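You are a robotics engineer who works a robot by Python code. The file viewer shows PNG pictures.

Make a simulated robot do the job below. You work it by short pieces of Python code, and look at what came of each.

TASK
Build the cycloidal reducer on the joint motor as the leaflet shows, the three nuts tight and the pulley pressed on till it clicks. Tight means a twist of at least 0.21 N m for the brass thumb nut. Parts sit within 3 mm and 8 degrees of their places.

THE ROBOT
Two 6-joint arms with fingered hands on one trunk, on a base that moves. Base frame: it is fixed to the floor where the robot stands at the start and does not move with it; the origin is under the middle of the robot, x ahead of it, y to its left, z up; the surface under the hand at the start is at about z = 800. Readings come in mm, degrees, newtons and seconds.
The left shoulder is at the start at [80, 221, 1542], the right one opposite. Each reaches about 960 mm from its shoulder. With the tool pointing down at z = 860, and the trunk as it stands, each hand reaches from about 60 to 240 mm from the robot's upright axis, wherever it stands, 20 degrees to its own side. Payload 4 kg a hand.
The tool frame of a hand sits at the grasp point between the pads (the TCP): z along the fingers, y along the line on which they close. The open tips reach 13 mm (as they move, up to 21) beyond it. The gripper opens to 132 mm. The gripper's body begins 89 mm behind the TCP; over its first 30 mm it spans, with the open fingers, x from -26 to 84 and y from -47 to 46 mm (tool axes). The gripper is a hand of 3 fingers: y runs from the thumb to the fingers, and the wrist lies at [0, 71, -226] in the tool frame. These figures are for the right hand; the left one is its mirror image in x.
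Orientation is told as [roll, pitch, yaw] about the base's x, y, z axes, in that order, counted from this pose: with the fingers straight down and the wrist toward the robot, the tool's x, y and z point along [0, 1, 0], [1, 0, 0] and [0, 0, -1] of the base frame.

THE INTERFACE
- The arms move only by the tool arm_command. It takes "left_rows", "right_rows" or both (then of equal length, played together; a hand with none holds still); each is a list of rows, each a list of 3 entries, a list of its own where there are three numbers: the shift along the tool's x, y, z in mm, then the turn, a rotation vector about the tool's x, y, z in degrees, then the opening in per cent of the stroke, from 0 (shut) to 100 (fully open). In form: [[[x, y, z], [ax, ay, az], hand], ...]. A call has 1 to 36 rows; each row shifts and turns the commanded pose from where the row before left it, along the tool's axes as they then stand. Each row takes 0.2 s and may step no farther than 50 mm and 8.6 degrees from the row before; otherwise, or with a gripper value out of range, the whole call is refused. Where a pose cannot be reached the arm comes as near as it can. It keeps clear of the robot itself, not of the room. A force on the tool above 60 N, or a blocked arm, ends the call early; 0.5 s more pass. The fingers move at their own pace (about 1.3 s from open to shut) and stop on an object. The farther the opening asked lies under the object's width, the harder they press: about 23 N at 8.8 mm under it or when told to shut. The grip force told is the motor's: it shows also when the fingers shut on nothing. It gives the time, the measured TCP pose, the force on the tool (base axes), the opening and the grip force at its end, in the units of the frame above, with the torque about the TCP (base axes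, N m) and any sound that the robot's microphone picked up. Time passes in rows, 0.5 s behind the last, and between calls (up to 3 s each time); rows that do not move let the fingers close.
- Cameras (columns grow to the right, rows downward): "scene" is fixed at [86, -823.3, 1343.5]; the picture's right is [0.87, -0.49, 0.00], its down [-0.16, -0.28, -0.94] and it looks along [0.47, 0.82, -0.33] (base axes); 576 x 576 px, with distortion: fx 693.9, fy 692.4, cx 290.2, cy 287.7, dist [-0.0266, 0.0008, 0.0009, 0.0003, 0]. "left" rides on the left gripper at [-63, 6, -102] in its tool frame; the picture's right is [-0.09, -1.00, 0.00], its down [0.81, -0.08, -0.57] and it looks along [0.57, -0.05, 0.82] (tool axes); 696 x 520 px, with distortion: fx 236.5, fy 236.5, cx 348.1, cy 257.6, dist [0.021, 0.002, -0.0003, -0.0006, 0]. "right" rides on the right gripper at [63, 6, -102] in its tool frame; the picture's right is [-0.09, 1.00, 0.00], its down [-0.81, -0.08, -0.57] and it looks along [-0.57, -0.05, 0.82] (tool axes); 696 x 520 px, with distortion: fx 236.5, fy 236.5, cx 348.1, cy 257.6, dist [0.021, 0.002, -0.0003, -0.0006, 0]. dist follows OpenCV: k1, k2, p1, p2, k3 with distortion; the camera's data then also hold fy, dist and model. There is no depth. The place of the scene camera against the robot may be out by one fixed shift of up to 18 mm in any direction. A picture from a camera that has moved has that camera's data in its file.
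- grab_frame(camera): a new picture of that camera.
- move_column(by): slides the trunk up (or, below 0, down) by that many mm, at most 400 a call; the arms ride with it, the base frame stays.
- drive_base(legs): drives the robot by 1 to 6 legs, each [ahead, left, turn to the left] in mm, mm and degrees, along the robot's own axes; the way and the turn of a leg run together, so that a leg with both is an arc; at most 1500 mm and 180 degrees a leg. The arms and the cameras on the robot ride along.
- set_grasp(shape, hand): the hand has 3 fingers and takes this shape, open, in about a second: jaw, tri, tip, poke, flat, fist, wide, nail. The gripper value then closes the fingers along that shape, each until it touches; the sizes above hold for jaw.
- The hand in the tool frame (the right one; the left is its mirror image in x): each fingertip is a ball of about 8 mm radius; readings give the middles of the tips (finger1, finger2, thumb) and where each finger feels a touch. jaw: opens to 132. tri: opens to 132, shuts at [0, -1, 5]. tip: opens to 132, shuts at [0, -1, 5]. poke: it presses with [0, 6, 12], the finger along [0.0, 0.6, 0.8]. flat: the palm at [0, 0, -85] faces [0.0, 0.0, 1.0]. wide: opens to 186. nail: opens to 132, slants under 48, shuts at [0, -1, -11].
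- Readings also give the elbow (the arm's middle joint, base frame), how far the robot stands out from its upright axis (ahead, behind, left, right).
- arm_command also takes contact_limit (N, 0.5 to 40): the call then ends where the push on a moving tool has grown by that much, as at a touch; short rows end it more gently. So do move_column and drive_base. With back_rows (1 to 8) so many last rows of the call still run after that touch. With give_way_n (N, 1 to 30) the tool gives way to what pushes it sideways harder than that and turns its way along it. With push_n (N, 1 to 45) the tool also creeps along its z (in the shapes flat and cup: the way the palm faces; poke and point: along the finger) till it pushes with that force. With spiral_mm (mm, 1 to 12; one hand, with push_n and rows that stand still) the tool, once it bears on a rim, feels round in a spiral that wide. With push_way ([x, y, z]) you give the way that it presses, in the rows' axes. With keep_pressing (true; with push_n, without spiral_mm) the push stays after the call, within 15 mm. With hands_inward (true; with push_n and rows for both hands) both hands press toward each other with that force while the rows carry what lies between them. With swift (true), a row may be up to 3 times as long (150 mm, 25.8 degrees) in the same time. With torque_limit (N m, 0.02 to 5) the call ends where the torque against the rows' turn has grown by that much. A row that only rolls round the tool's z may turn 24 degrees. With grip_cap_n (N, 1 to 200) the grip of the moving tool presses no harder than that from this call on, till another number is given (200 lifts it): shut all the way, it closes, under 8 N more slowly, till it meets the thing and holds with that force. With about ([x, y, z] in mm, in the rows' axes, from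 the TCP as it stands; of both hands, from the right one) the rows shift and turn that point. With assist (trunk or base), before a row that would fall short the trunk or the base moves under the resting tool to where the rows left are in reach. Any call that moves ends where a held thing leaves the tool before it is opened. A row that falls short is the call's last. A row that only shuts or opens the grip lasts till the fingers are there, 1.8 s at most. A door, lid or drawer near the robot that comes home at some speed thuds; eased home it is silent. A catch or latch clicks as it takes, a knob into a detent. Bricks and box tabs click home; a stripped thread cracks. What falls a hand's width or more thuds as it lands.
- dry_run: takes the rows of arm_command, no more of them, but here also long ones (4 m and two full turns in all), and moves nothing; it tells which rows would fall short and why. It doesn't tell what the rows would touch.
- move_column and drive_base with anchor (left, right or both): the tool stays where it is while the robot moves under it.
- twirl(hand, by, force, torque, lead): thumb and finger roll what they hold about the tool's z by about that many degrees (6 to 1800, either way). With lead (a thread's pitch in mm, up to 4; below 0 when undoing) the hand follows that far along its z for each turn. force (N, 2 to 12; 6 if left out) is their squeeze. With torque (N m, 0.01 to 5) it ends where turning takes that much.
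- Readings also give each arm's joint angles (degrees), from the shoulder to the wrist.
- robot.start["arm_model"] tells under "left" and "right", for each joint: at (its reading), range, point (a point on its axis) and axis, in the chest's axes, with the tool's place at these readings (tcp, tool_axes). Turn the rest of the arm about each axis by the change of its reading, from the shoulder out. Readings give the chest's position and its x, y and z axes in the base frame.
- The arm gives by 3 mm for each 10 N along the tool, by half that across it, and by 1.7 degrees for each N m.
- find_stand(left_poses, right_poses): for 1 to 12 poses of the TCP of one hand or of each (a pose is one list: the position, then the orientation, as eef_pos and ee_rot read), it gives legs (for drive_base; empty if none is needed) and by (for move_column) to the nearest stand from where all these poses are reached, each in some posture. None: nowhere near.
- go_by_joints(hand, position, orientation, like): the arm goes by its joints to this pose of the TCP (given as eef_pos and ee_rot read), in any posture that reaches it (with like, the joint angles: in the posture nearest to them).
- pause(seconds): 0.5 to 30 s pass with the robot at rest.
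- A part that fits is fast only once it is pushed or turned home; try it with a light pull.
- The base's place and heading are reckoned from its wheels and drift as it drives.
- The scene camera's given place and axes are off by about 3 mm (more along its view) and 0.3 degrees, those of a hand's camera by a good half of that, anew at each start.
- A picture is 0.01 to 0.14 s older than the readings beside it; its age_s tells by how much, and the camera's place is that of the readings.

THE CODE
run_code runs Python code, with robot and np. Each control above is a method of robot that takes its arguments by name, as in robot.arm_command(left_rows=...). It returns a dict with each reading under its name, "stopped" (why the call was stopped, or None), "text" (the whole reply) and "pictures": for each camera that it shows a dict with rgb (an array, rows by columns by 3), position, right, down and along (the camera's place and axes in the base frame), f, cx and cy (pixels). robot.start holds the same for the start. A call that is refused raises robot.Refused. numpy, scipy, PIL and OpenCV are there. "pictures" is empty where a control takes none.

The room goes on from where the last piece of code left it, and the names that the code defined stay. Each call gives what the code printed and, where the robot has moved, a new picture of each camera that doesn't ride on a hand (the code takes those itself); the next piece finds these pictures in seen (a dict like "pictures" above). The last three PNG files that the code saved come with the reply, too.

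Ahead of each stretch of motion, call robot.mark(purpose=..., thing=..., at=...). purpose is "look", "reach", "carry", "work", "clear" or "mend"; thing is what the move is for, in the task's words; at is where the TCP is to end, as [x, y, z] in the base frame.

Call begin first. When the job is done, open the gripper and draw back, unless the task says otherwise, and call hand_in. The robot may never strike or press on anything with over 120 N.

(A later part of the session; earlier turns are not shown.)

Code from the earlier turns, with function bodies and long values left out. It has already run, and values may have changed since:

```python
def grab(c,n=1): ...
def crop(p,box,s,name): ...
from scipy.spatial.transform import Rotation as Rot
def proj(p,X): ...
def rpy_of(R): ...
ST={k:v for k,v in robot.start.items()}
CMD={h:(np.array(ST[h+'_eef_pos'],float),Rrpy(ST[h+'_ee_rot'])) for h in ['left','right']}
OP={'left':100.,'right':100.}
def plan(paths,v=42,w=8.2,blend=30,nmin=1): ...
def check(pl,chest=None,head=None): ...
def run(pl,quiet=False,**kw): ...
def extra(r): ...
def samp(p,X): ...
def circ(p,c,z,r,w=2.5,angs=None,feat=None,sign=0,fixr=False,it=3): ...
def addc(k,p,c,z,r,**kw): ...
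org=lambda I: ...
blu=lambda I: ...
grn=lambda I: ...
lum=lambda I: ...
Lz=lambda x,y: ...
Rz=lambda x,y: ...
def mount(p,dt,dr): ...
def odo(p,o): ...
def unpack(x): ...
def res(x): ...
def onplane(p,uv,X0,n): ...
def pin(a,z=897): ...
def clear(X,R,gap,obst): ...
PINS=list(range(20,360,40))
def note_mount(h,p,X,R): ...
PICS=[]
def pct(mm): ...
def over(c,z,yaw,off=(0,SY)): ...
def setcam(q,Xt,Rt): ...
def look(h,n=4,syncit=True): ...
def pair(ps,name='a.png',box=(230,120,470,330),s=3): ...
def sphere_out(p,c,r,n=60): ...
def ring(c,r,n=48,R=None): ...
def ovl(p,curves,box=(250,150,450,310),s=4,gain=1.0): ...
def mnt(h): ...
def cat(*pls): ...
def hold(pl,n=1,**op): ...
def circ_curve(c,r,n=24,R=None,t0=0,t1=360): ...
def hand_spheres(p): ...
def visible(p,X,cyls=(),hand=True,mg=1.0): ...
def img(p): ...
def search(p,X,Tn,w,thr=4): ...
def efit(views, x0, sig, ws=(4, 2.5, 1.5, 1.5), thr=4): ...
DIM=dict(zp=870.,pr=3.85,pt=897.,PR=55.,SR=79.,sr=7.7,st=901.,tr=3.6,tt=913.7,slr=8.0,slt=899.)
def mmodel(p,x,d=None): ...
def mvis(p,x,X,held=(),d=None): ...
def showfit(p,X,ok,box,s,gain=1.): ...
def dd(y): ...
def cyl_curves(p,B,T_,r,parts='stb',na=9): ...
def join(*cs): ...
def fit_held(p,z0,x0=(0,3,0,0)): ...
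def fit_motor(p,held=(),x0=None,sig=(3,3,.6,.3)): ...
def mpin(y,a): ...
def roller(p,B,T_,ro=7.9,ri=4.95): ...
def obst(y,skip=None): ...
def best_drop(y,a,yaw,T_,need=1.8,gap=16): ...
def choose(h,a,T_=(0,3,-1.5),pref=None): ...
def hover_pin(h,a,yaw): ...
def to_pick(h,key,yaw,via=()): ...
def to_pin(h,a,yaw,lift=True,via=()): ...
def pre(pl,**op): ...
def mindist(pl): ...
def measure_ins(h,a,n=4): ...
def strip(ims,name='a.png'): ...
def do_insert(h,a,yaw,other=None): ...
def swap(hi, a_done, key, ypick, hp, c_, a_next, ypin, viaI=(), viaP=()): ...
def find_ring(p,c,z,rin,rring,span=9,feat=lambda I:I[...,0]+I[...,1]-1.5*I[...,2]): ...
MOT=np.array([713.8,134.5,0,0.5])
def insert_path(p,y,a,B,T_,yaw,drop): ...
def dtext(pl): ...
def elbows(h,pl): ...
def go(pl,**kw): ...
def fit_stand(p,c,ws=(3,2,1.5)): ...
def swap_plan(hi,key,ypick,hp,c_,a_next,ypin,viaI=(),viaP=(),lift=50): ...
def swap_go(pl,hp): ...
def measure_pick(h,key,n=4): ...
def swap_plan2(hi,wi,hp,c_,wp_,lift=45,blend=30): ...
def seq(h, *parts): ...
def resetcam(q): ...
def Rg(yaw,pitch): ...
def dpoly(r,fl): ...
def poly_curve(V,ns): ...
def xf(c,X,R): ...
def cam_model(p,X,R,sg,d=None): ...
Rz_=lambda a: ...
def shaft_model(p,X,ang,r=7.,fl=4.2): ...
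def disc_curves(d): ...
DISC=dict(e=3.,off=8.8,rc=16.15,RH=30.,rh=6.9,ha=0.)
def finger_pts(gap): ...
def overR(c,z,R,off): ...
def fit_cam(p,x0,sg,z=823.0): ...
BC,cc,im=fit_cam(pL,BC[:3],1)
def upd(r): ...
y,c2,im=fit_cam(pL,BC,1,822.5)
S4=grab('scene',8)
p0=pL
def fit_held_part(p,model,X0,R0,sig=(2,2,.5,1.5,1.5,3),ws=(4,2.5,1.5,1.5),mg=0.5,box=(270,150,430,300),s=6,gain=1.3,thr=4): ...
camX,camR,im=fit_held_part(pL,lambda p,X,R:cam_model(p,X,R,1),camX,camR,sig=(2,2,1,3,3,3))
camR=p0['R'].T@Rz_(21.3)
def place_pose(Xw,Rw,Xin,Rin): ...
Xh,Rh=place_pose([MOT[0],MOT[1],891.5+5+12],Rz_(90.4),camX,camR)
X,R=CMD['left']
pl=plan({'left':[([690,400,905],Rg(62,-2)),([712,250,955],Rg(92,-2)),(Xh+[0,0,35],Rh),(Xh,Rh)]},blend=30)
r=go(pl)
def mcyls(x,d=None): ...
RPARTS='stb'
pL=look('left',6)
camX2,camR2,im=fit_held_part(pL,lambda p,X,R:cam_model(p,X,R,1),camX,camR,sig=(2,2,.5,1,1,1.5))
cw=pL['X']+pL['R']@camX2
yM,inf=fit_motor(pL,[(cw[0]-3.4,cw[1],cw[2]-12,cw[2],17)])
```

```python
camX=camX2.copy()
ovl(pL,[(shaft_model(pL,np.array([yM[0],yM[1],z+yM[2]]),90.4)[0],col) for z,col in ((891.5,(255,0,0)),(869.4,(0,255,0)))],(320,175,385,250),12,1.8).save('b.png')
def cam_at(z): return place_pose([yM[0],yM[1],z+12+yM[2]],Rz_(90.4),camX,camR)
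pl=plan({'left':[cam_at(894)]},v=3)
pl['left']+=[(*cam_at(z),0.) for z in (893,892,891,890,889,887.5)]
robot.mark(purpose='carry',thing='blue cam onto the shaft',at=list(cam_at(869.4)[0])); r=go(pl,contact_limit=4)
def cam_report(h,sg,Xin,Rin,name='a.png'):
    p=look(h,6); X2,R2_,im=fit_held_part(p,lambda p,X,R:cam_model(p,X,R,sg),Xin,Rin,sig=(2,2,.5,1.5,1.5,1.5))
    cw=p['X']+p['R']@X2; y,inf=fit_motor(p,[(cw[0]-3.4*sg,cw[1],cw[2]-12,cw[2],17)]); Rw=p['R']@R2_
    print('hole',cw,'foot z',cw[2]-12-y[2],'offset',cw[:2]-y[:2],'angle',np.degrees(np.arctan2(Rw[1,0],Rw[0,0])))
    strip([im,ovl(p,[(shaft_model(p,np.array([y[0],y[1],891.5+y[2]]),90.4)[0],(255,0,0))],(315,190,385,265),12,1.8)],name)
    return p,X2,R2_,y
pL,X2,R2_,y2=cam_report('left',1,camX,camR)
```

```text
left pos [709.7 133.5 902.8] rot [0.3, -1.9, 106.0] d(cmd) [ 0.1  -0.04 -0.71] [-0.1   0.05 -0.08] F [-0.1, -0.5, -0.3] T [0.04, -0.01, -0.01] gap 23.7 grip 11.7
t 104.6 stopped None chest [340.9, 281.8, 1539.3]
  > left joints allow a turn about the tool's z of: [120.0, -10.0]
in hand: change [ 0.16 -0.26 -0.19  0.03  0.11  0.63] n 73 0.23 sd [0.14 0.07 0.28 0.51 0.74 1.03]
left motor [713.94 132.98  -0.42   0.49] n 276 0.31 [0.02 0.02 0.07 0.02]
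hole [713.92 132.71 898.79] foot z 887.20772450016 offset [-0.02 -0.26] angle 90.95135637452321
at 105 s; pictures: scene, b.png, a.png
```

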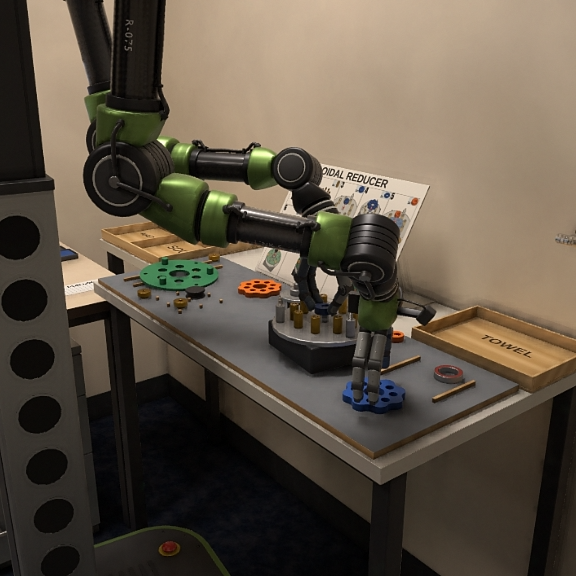

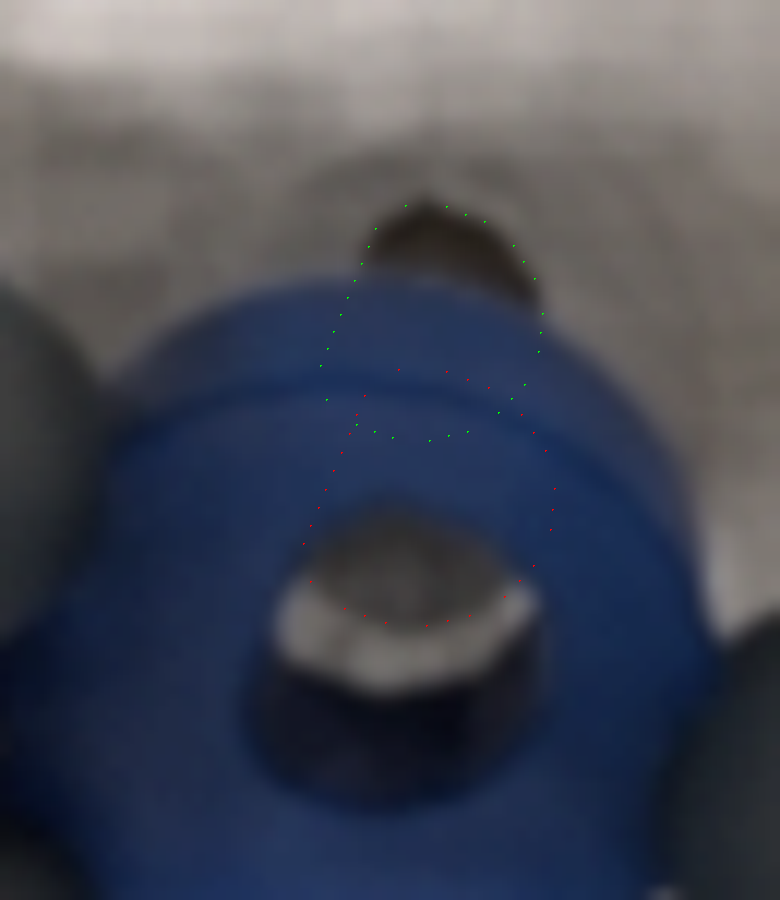

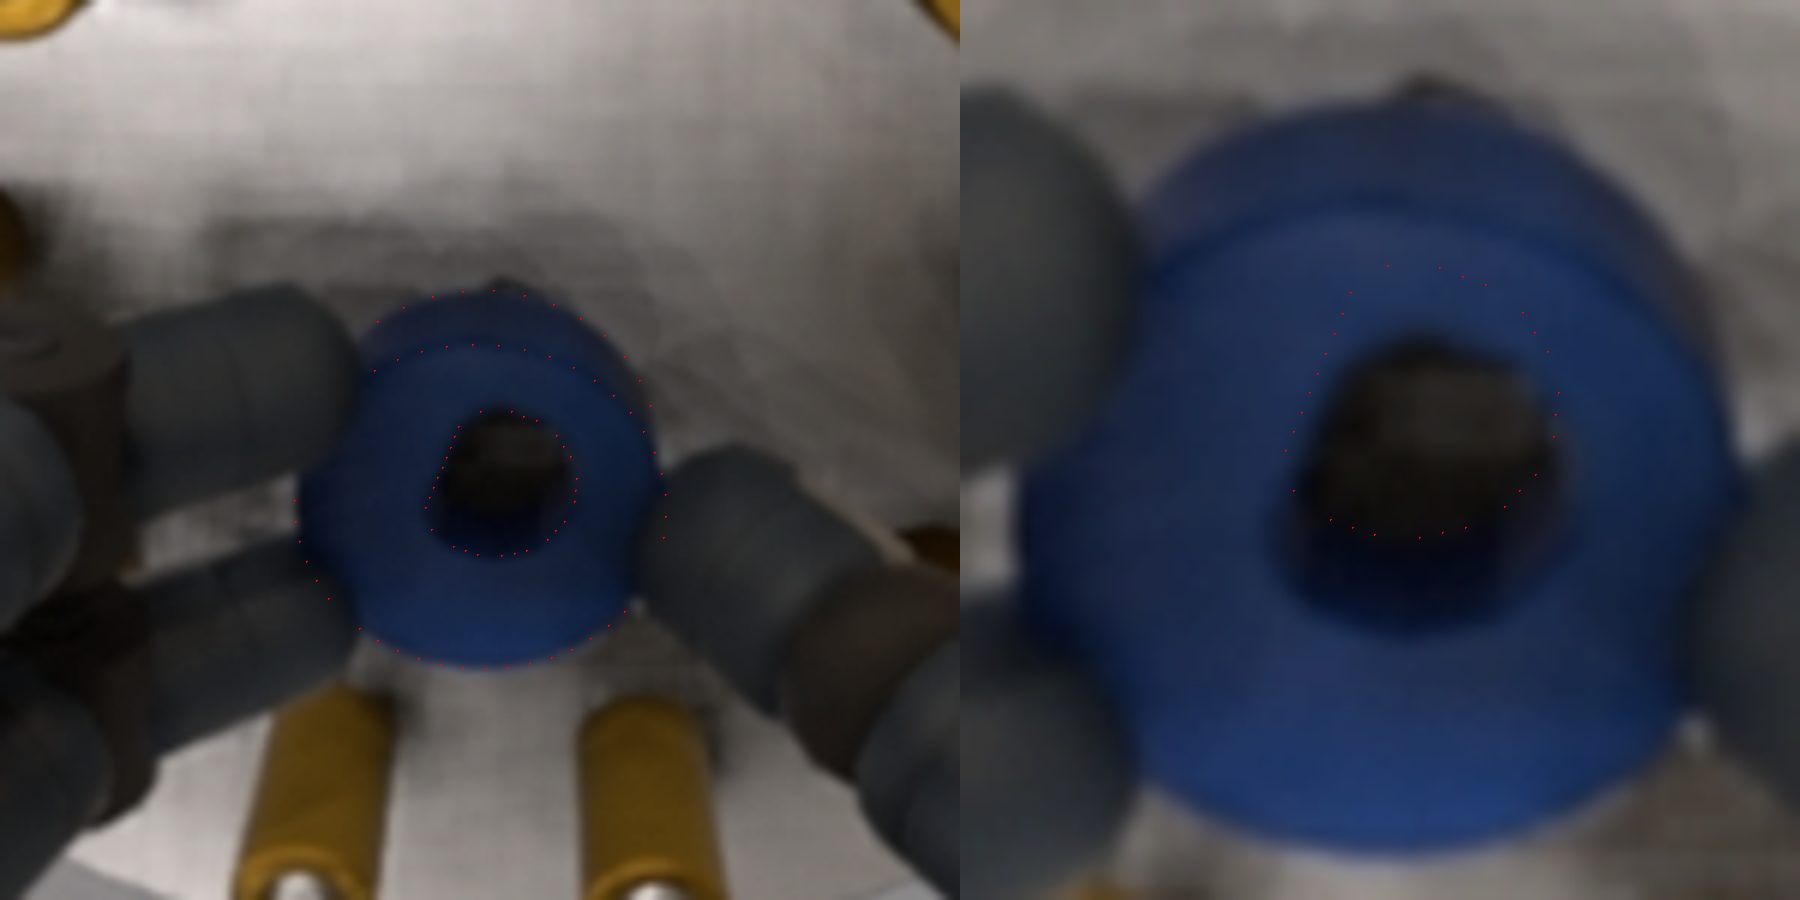

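```python
X,R=CMD['left']
pl={'left':[(X-[0,0,d],R,0.) for d in (3,7,11,14,16,17.3,18.3,19.3)]}
r=go(pl,contact_limit=5)
pL,X2,R2_,y2=cam_report('left',1,camX,camR)
```

```text
left pos [708.9 132.4 885. ] rot [0.2, -1.8, 105.9] d(cmd) [-0.81 -0.2   1.17] [-0.06 -0.14 -0.11] F [-1.8, 1.3, 3.4] T [-0.04, -0.03, -0.01] gap 24.0 grip 11.8
t 106.5 stopped None chest [340.4, 282.3, 1539.3]
  > left joints allow a turn about the tool's z of: [330.0, -10.0]
in hand: change [ 0.07 -0.23 -0.23  0.62 -0.37 -0.72] n 61 0.15 sd [0.14 0.07 0.28 0.61 0.81 1.2 ]
left motor [713.66 133.26  -0.18   0.6 ] n 231 0.37 [0.02 0.02 0.07 0.02]
hole [713.54 132.6  880.42] foot z 868.6027533088017 offset [-0.12 -0.66] angle 89.57387865260817
at 106 s; pictures: scene, a.png
```

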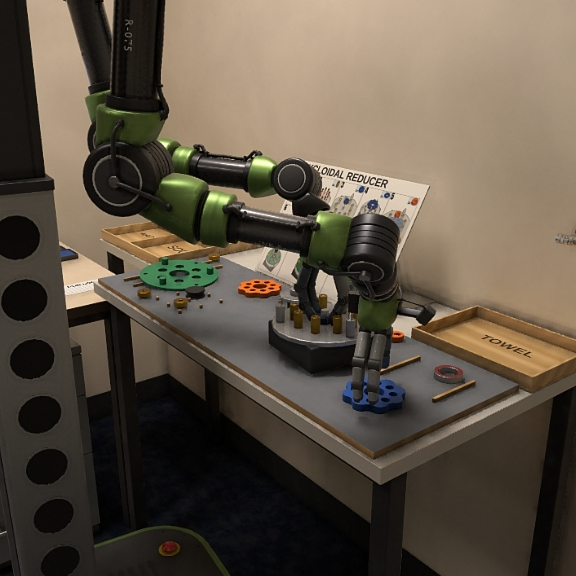

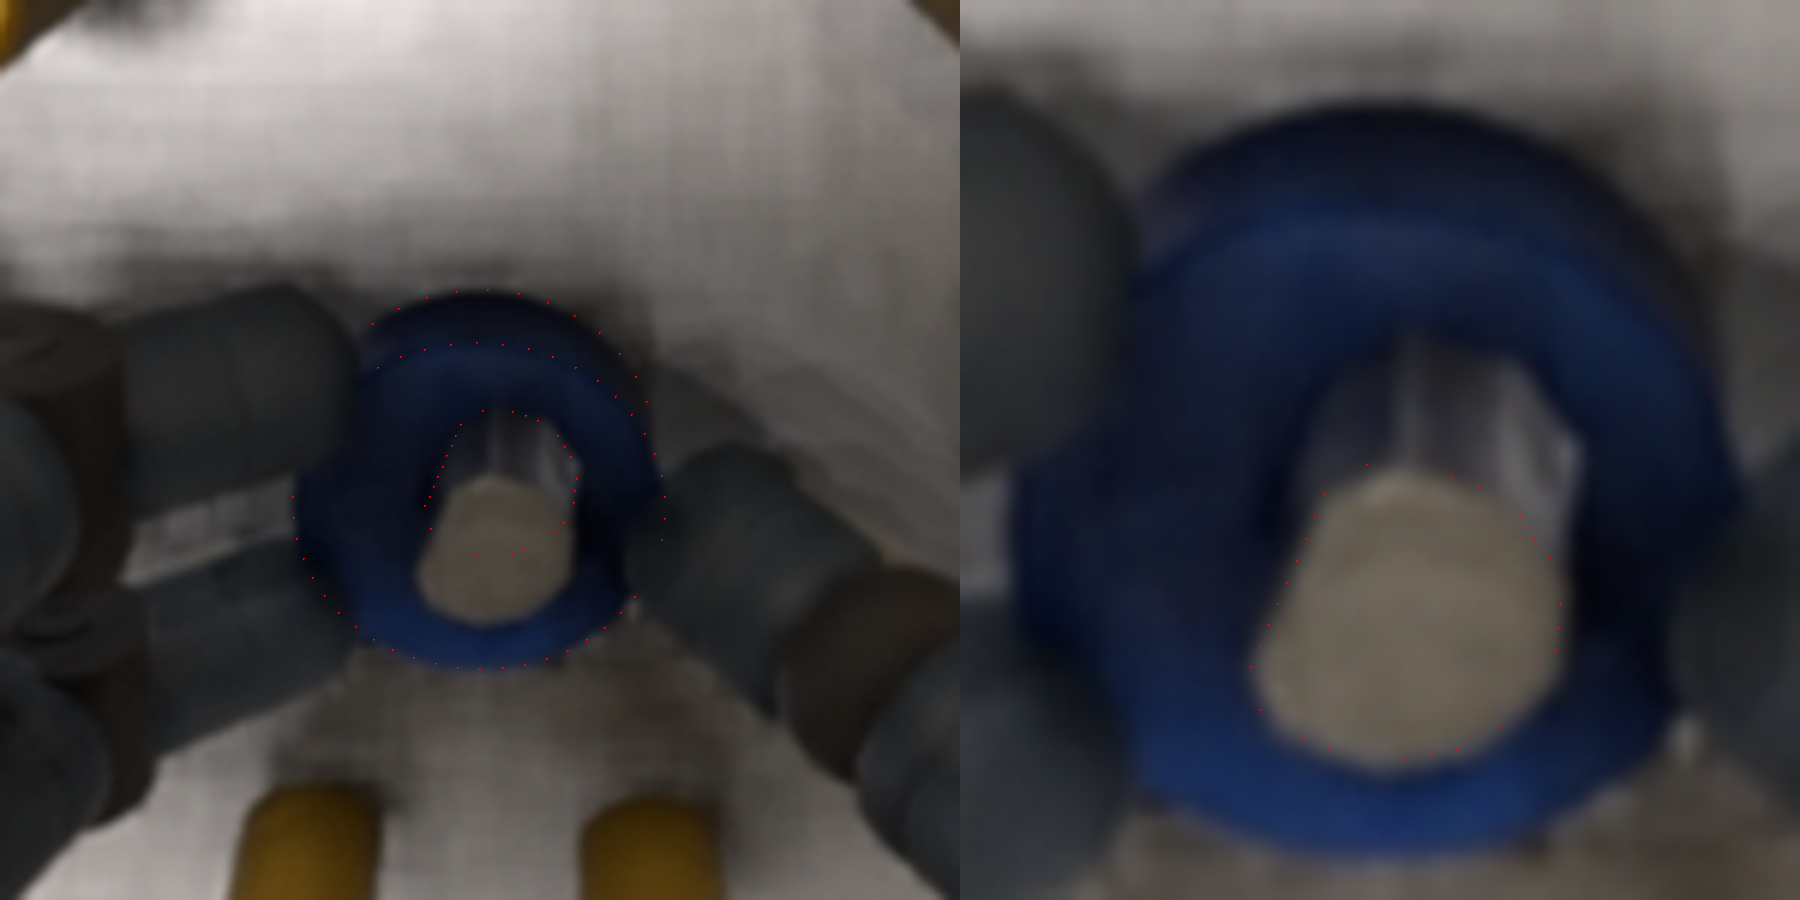

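```python
def disc_model(p,X,R,ha=0.): return xf(disc_curves({**DISC,'ha':ha}),X,R)
def fit_disc(p,x0,ha=0.,zs=.7):
    m=lambda y:disc_model(p,np.array(y[:3]),Rz_(y[3]),ha)
    y,inf=efit([(p,m,lambda y,X:visible(p,X))],x0,[3,3,zs,4],ws=(6,4,2,1.5)); print('disc',y,inf['n'],inf['med'],inf['sd'])
    u=proj(p,[y[:3]])[0].astype(int)
    return y,showfit(p,m(y)[0],inf['D'][0][0],(u[0]-130,u[1]-110,u[0]+130,u[1]+110),3.5,1.3)
q=[q for q in PICS if q['h']=='left' and q['t']==12.7][-1]
OD,im=fit_disc(q,[762.5,479,823,9.5],22.5)
pD=look('right',4); BD,im2=fit_disc(pD,[685.1,-54.9,823,-1.5]); strip([im,im2])
ypO=63.7-(23-OD[3]); RpO=Rg(ypO,-.7); tO=overR(OD,848,RpO,(0,-2.5))
ypB=-137.1-(0.5-BD[3]); RpB=Rg(ypB,-.7); gB=overR(BD,831,RpB,(-0.5,-2.5)); print(ypO,ypB)
x,R=CMD['left']; OP['left']=pct(32)
pl=plan({'left':[(x+[0,0,62],R),([735,330,945],Rg(80,-1),pct(70)),(tO+[-6,-15,45],Rg(ypO+8,-.7),pct(104)),(tO,RpO,pct(104))],'right':[(gB+[0,0,12],RpB),(gB,RpB,pct(102))]},blend=25); OP['left']=0
pl=pre(pl,left=pct(32)); pl['left'].insert(0,pl['left'][0]); pl['right'].insert(0,pl['right'][0]); check(pl)
robot.mark(purpose='reach',thing='blue disc (the left hand lets go of the blue cam and goes to the orange disc)',at=list(gB)); r=go(pl)
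```

```text
disc [762.96 480.64 824.33   7.77] 202 0.12 [0.04 0.06 0.1  0.07]
disc [685.47 -55.47 823.04  -1.51] 311 0.12 [0.02 0.03 0.06 0.04]
48.47348538072235 -139.10565016924002
left 14 margins [25, 25, 23, 24, 35, 40, 34, 27, 20, 14, 8, 4, 5, 6] end q [   4.15    4.19   75.98   27.72 -108.65   46.35]
right 14 margins [39, 39, 40, 40, 40, 40, 40, 40, 41, 41, 41, 41, 41, 41] end q [ 37.42 -14.29  91.94  40.21 -73.04  91.41]
left pos [760.8 485.1 846.1] rot [0.2, -0.8, 48.7] d(cmd) [-3.78  2.63 -1.9 ] [0.21 0.08 0.23] F [0.2, 0.5, 1.2] T [-0.03, 0.0, -0.03] gap 105.2 grip 0.1
right pos [684.5 -56.8 830.1] rot [-0.1, -0.5, -139.4] d(cmd) [ 0.55  0.65 -0.9 ] [ 0.21 -0.09 -0.3 ] F [-0.7, 0.4, -0.4] T [0.04, -0.01, 0.01] gap 99.7 grip 0.0
t 110.7 stopped None chest [341.1, 281.5, 1539.8]
  > left joints allow a turn about the tool's z of: [20.0, -120.0]
  > right joints allow a turn about the tool's z of: [60.0, -90.0]
at 111 s; pictures: scene, a.png
```

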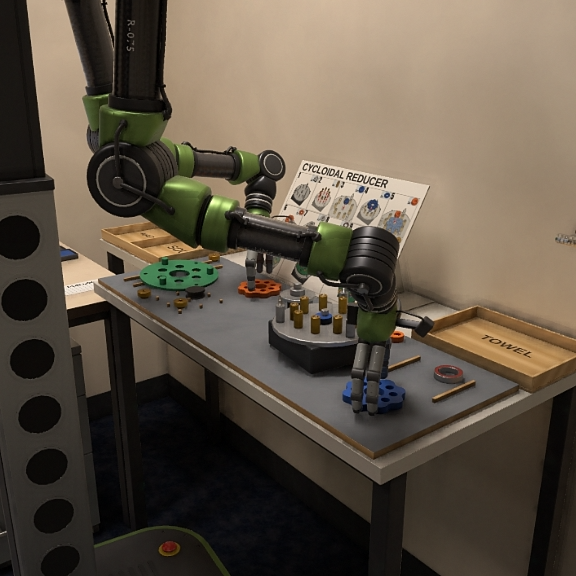

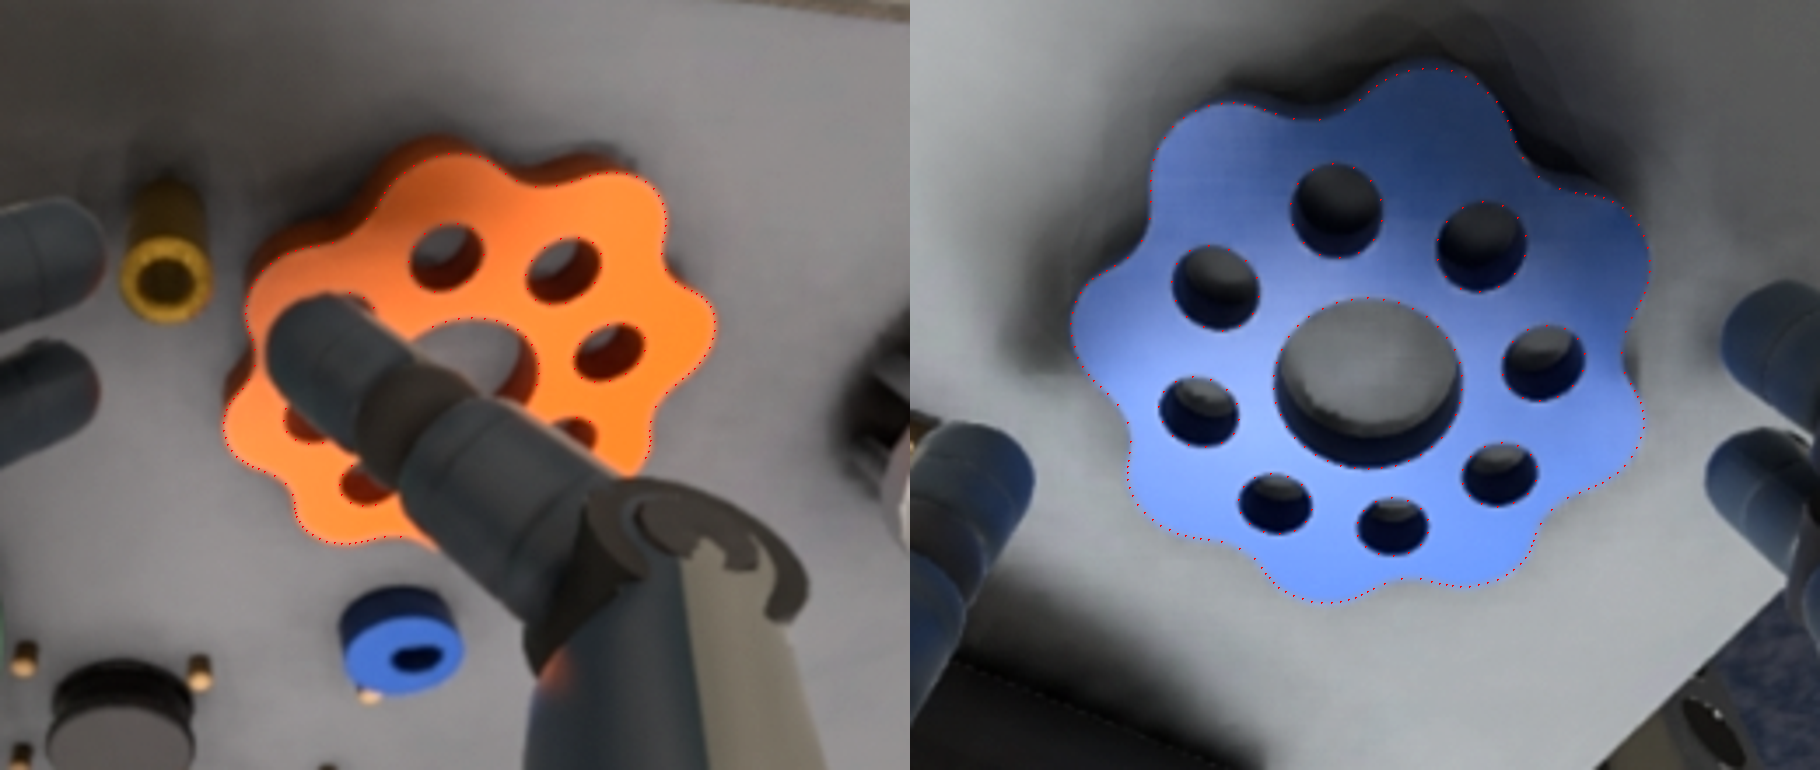

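```python
pD=look('right',4); BD,im=fit_disc(pD,BD); print((BD[:3]-pD['X'])@pD['R'])
g=overR(BD,827.5,RpB,(-0.5,-2.5))
pl={'right':[(g-[0,0,d],RpB,OP['right']) for d in (0,1,2,3,4,5)]}
robot.mark(purpose='reach',thing='blue disc (grip)',at=list(g)); r=go(pl,contact_limit=3)
X,R=CMD['right']; r=run({'right':[(X,R,OP['right']),(X,R,0.)]},push_n=2,grip_cap_n=12); print(ST['right_fingertips'],ST.get('right_touch'))
pD=look('right',6); BD2,im=fit_disc(pD,BD); im.save('a.png'); dX=pD['R'].T@(BD2[:3]-pD['X']); dR=pD['R'].T@Rz_(BD2[3]); print(dX,pD['X'])
S4=grab('scene',8); crop(S4,(330,360,420,425),12,'b.png')
```

```text
disc [685.37 -55.32 822.66  -1.45] 311 0.12 [0.02 0.03 0.05 0.04]
[-0.54 -1.7   7.81]
right pos [684.3 -56.6 825.4] rot [0.1, -0.7, -139.0] d(cmd) [0. 0. 0.] [0. 0. 0.] F [0.2, 0.1, 2.0] T [0.11, -0.12, 0.01] gap 101.9 grip 0.1
t 112.7 stopped stopped in row 6 (right hand): the force on the tool changed by as much as was asked; the commanded pose now lies on the row's line, as far along as the tool got chest [341.0, 281.6, 1539.8]
  > right joints allow a turn about the tool's z of: [60.0, -90.0]
  > stopped in row 6 (right hand): the force on the tool changed by as much as was asked; the commanded pose now lies on the row's line, as far along as the tool got
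right pos [684.3 -56.1 825.6] rot [0.1, -0.9, -138.9] d(cmd) [0. 0. 0.] [0. 0. 0.] F [1.4, 0.9, 2.9] T [0.04, -0.06, 0.02] gap 83.6 grip 12.3
t 114.3 stopped None chest [341.2, 281.8, 1539.8]
[[11.9, 48.7, 5.7], [-11.9, 50.0, 4.6], [0.2, -52.9, 3.4]] [[11.9, 42.2, 5.4], [-12.3, 44.9, 5.9], [0.8, -49.1, 5.2]]
disc [686.87 -54.32 823.22  -2.06] 298 0.12 [0.02 0.02 0.04 0.04]
[ 0.14 -3.78  2.32] [683.95 -56.68 825.59]
at 114 s; pictures: scene, a.png, b.png
```

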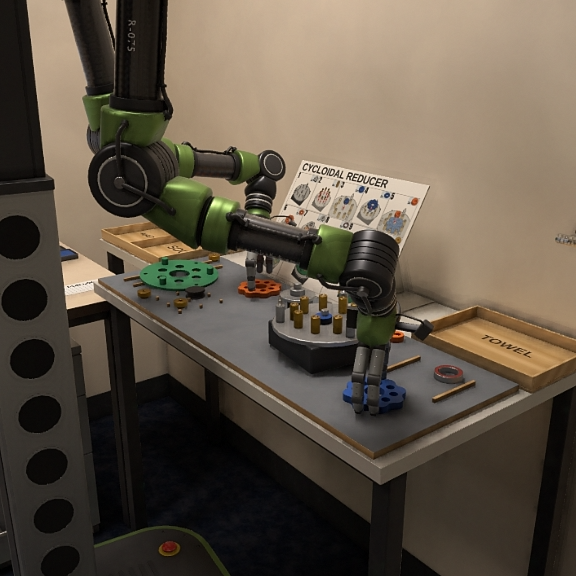

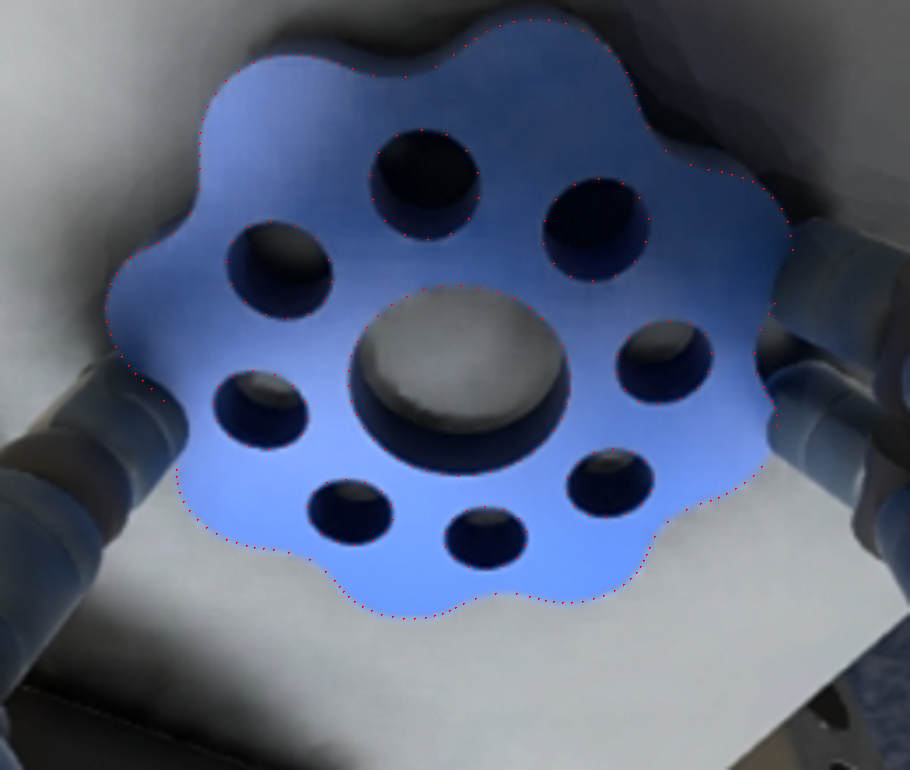

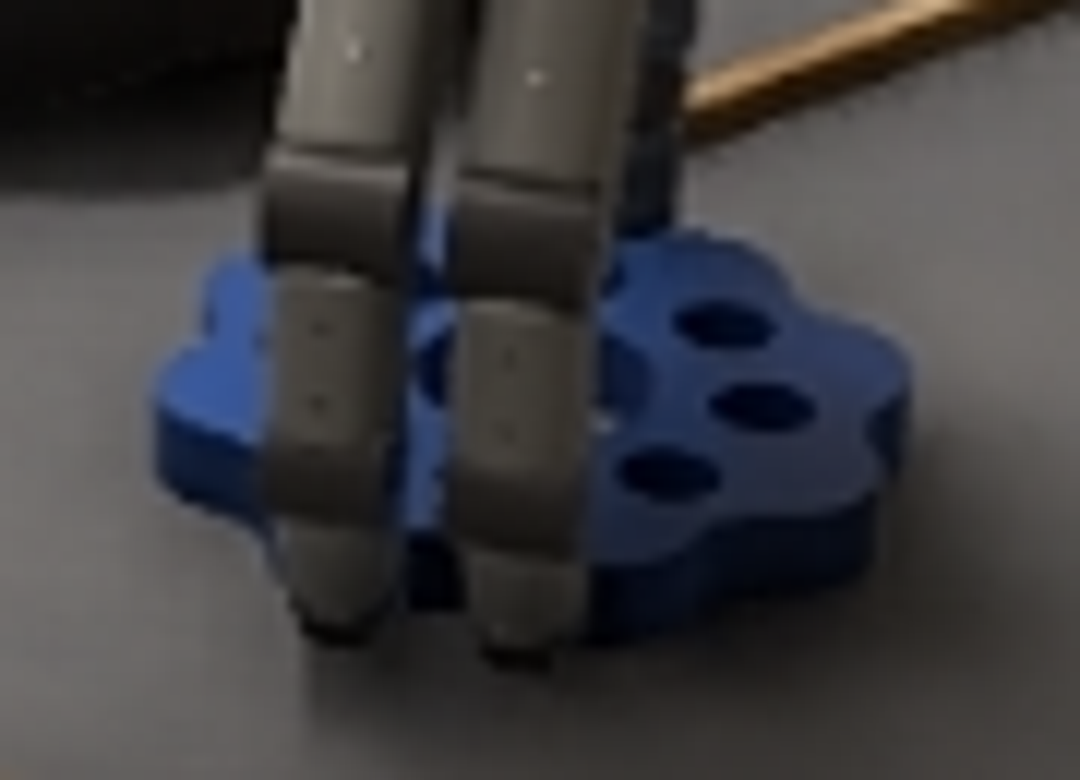

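```python
def disc_target(y,sg):  # sg=-1 blue, +1 orange
    a=np.radians(y[3]); return np.array([y[0]+sg*3.45*np.cos(a),y[1]+sg*3.45*np.sin(a)])
X,R=CMD['right']; Xh,Rh=place_pose([*disc_target(MOT,-1),919],Rz_(0.5),dX,dR); print(Xh,rpy_of(Rh))
pl=seq('right',('path',[(X+[0,0,25],R),([688,-50,940],R),([705,80,952],Rh),(Xh+[0,0,28],Rh),(Xh,Rh)],dict(v=32,blend=30)))
pl['right'].insert(0,(X+[0,0,5],R,0.)); check(pl)
robot.mark(purpose='carry',thing='blue disc onto the blue cam',at=list(Xh)); r=go(pl)
def disc_report(h,sg,Xin,Rin,ha,name='a.png'):
    p=look(h,6); X2,R2_,im=fit_held_part(p,lambda p,X,R:disc_model(p,X,R,ha),Xin,Rin,sig=(2,2,1,1.5,1.5,1.5))
    cw=p['X']+p['R']@X2; y,inf=fit_motor(p,[(cw[0],cw[1],cw[2]-12,cw[2],50)],sig=(3,3,.8,.1)); Rw=p['R']@R2_
    print('disc',cw,'foot z',cw[2]-12-y[2],'offset',cw[:2]-disc_target(y,sg),'rpy',Rot.from_matrix(Rw).as_euler('xyz',degrees=True))
    Xd=disc_model(p,cw,Rw,ha)[0]
    ovl(p,[(mmodel(p,y)[0][inf['D'][0][0]],(255,0,0)),(Xd[visible(p,Xd)],(0,255,0))],(150,30,550,400),3.6,1.2).save(name)
    return p,X2,R2_,y
pD,dX2,dR2,yM=disc_report('right',-1,dX,dR,0.)
```

```text
[707.54 131.98 921.37] [   0.12   -0.86 -136.29]
right 13 margins [42, 40, 37, 33, 31, 32, 30, 29, 29, 28, 29, 32, 34] end q [ -5.67 -21.25 112.61  26.04 -61.43 135.79]
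right pos [706.9 131.7 921.4] rot [0.0, -0.7, -136.3] d(cmd) [-0.64 -0.28  0.03] [ 0.19 -0.03 -0.02] F [-0.2, 1.2, -0.2] T [0.01, -0.01, 0.02] gap 83.5 grip 11.4
t 117.4 stopped None chest [341.2, 281.7, 1539.8]
  > right joints allow a turn about the tool's z of: [20.0, -80.0]
in hand: change [ 0.23  0.07  0.29  0.47  0.23 -0.1 ] n 298 0.14 sd [0.03 0.02 0.06 0.09 0.09 0.05]
right motor [713.78 134.23  -0.52   0.54] n 232 0.26 [0.03 0.03 0.12 0.02]
disc [709.6  133.69 918.94] foot z 907.4578162724331 offset [-0.72 -0.52] rpy [0.6  0.23 0.41]
at 117 s; pictures: scene, a.png
```

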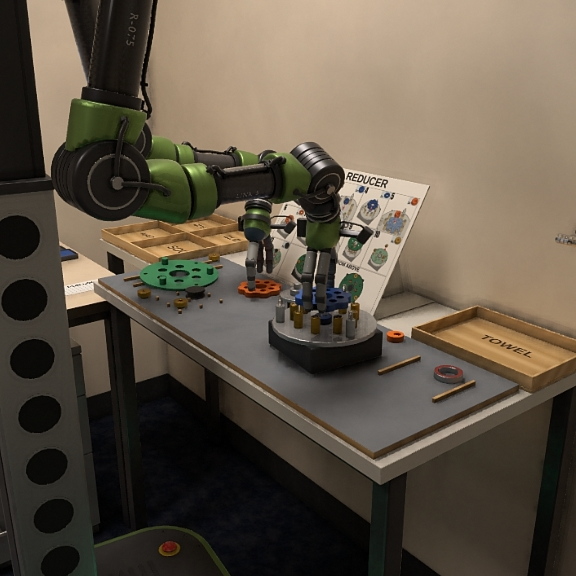

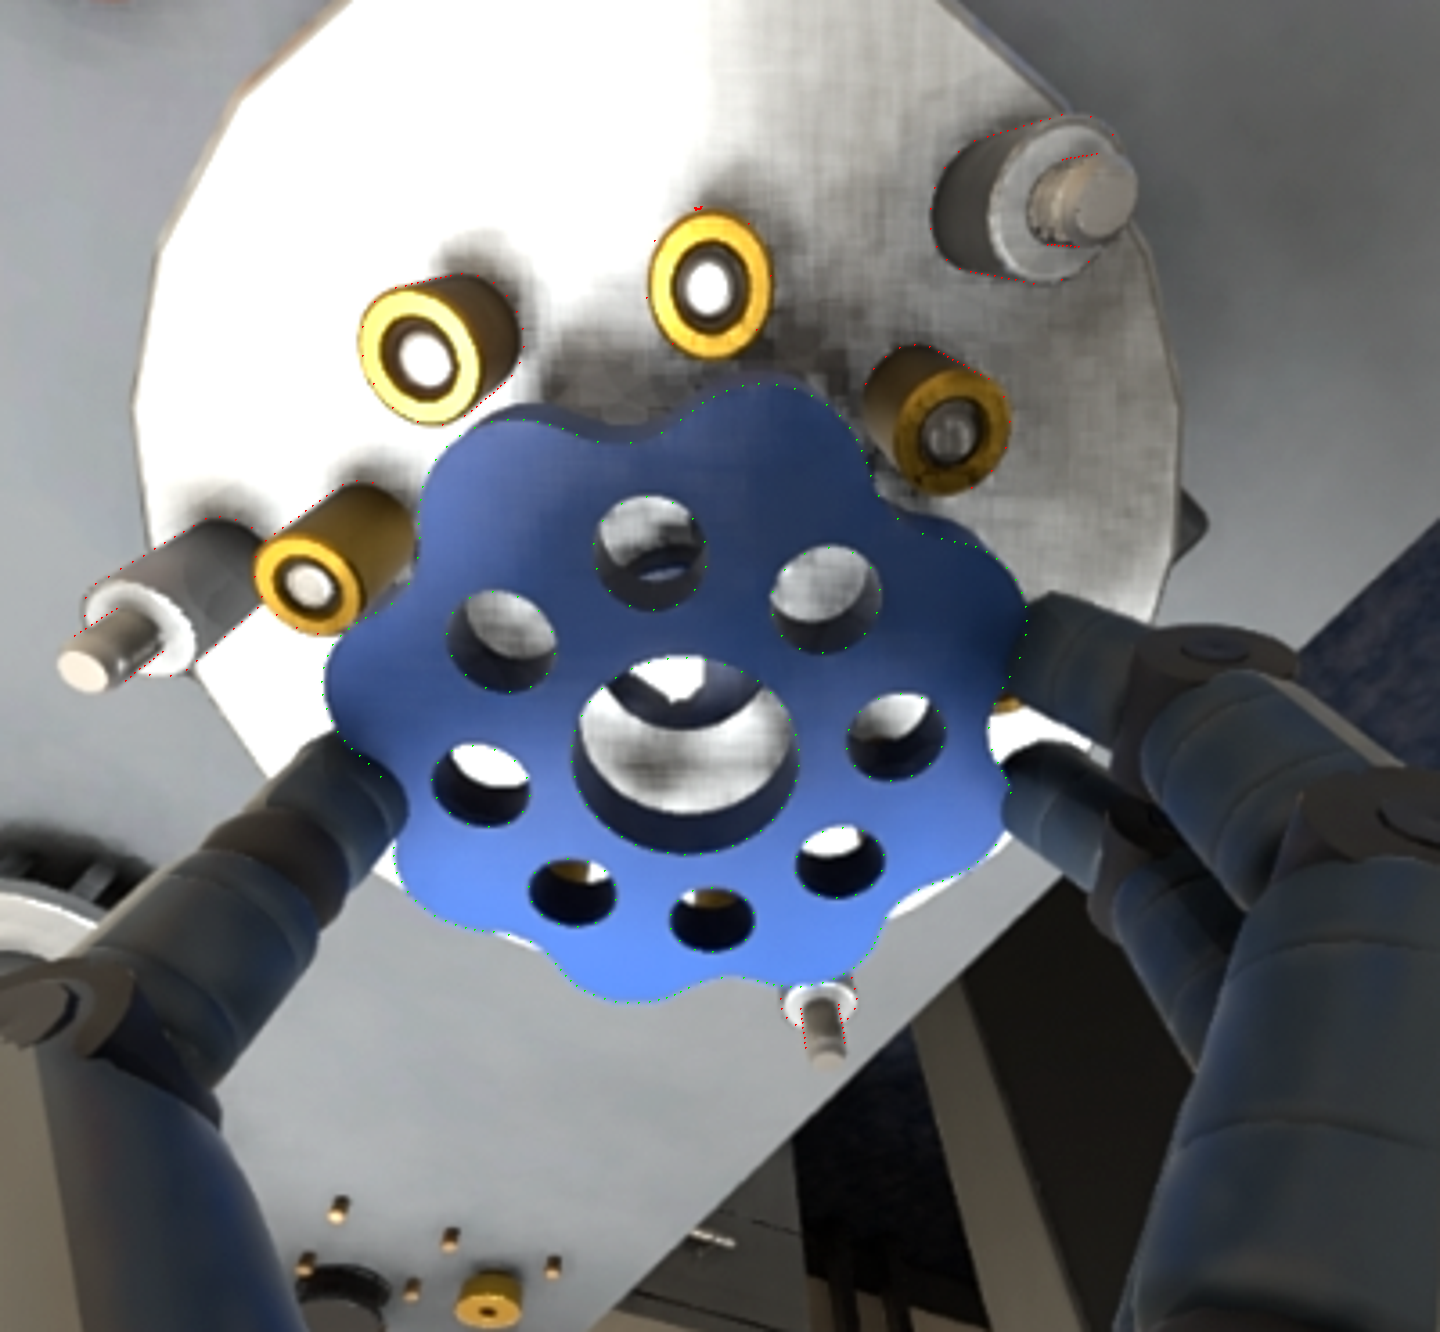

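```python
def disc_at(y,sg,z,Xin,Rin,ang): return place_pose([*disc_target(y,sg),z+12+y[2]],Rz_(ang),Xin,Rin)
dRm=Rot.from_matrix([dR,dR2]).mean().as_matrix()
pl={'right':[(*disc_at(yM,-1,z,dX2,dRm,0.5),0.) for z in (905,902,900,899,898,897,896,895,894,893,892,891)]}
r=go(pl,contact_limit=4); print(ST.get('right_touch'))
pD,dX3,dR3,yM=disc_report('right',-1,dX2,dRm,0.)
```

```text
right pos [708.  130.9 912.7] rot [0.5, -1.1, -136.4] d(cmd) [0. 0. 0.] [0. 0. 0.] F [-0.5, 0.1, 0.6] T [0.02, 0.0, 0.02] gap 83.5 grip 12.2
t 119.4 stopped stopped in row 7 (right hand): the force on the tool changed by as much as was asked; the commanded pose now lies on the row's line, as far along as the tool got chest [341.5, 281.7, 1539.7]
  > right joints allow a turn about the tool's z of: [20.0, -80.0]
  > stopped in row 7 (right hand): the force on the tool changed by as much as was asked; the commanded pose now lies on the row's line, as far along as the tool got
[[11.7, 42.9, 4.7], [-12.3, 43.3, 4.9], [0.7, -46.8, 3.9]]
in hand: change [ 0.04 -0.01 -0.15  0.28  0.28 -0.1 ] n 301 0.13 sd [0.03 0.02 0.06 0.09 0.09 0.05]
right motor [714.34 133.65  -0.43   0.45] n 230 0.26 [0.02 0.03 0.1  0.02]
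disc [710.78 132.55 910.16] foot z 898.5898412303789 offset [-0.1  -1.08] rpy [0.03 0.37 0.31]
at 119 s; pictures: scene, a.png
```

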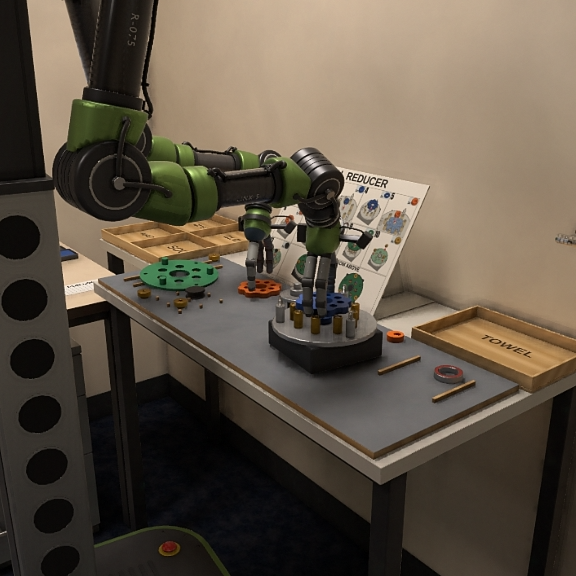

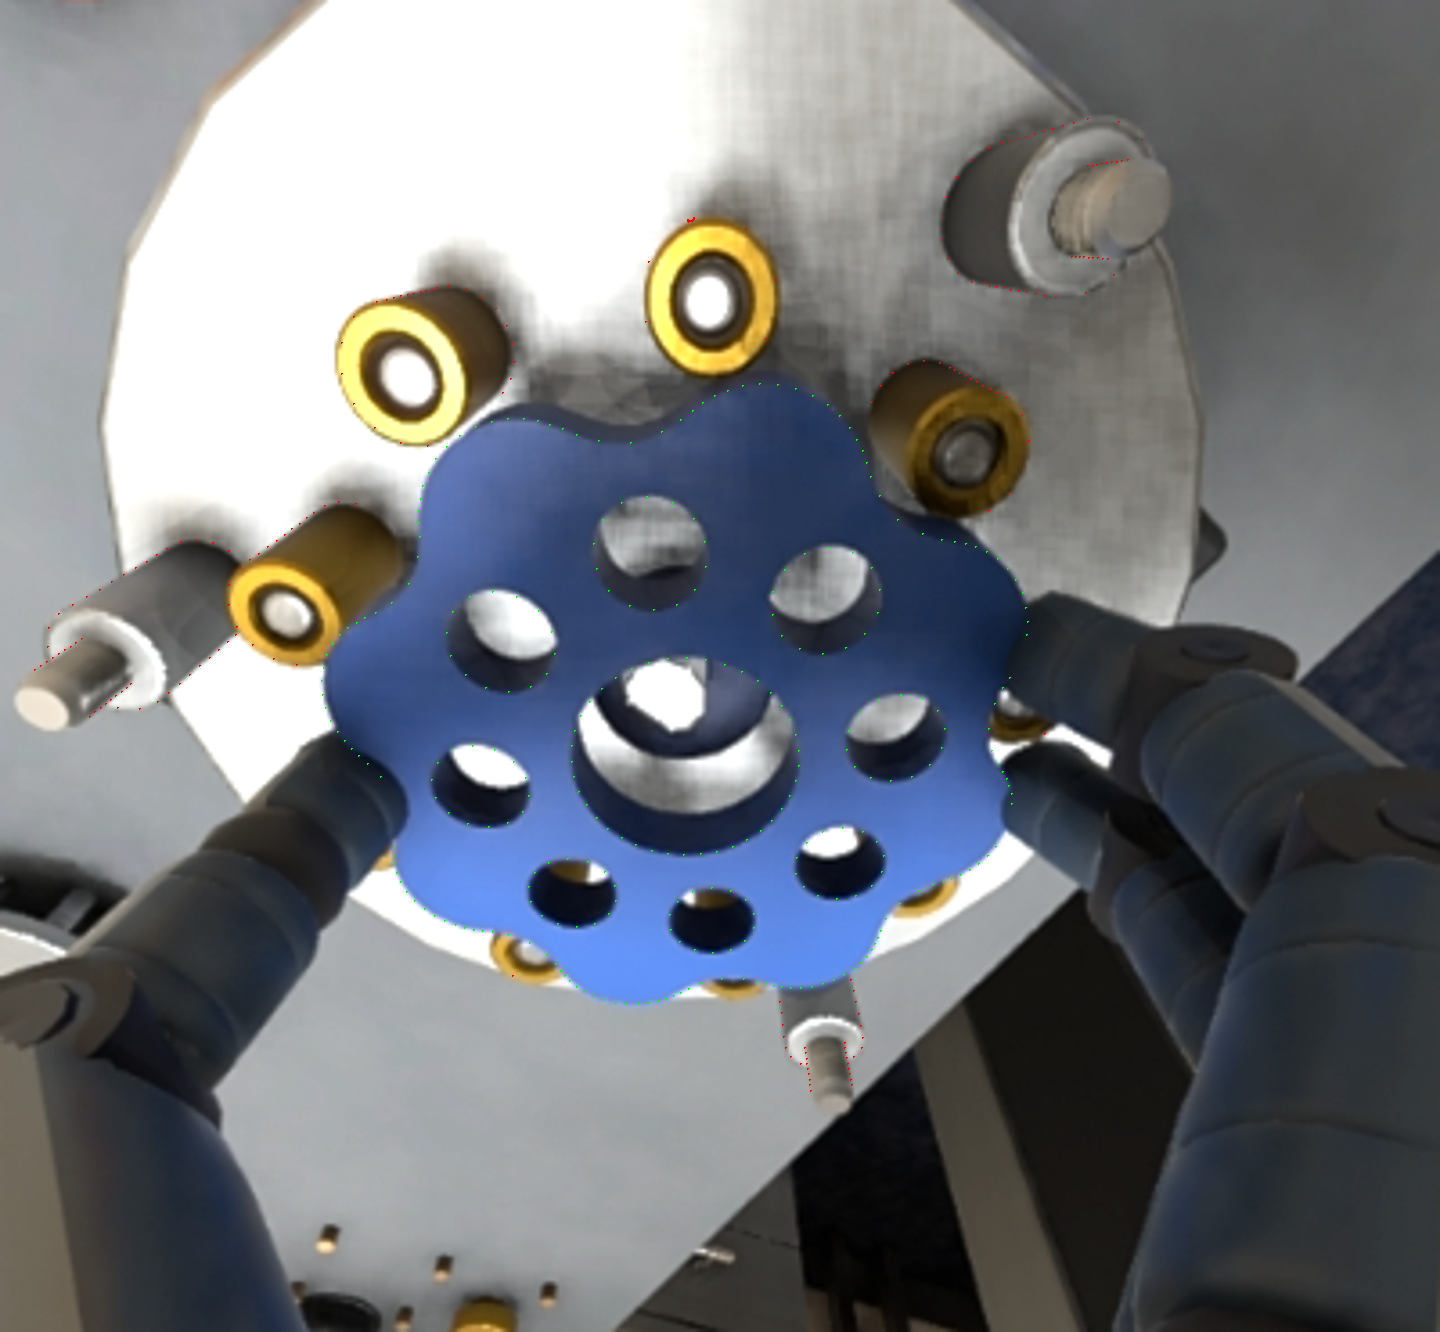

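```python
dRm=Rot.from_matrix([dR,dR2,dR3]).mean().as_matrix()
pl={'right':[(*disc_at(yM,-1,z,dX3,dRm,0.5),0.) for z in (899.5,899.5,898.7,898,897,896,895,894,893,892,891)]}
r=go(pl,contact_limit=4); print(ST.get('right_touch'))
pD,dX3,dR3,yM=disc_report('right',-1,dX3,dRm,0.)
S4=grab('scene',8); crop(S4,(275,275,365,345),12,'b.png')
```

```text
right pos [709.  133.7 911.7] rot [0.4, -1.2, -136.2] d(cmd) [0. 0. 0.] [0. 0. 0.] F [-0.3, 0.1, -0.7] T [-0.03, 0.02, -0.02] gap 83.7 grip 11.7
t 121.1 stopped stopped in row 6 (right hand): the force on the tool changed by as much as was asked; the commanded pose now lies on the row's line, as far along as the tool got chest [341.5, 281.6, 1539.7]
  > right joints allow a turn about the tool's z of: [20.0, -80.0]
  > stopped in row 6 (right hand): the force on the tool changed by as much as was asked; the commanded pose now lies on the row's line, as far along as the tool got
[[11.7, 43.8, 6.1], [-12.4, 45.4, 4.4], [0.8, -46.5, 3.7]]
in hand: change [-0.01  0.31  0.13  0.18  0.15 -0.06] n 298 0.13 sd [0.03 0.02 0.06 0.09 0.09 0.05]
right motor [714.09 134.93  -1.54   0.51] n 223 0.35 [0.02 0.03 0.1  0.02]
disc [711.72 135.43 909.25] foot z 898.7890399824225 offset [1.09 0.53] rpy [0.01 0.45 0.46]
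at 121 s; pictures: scene, a.png, b.png
```

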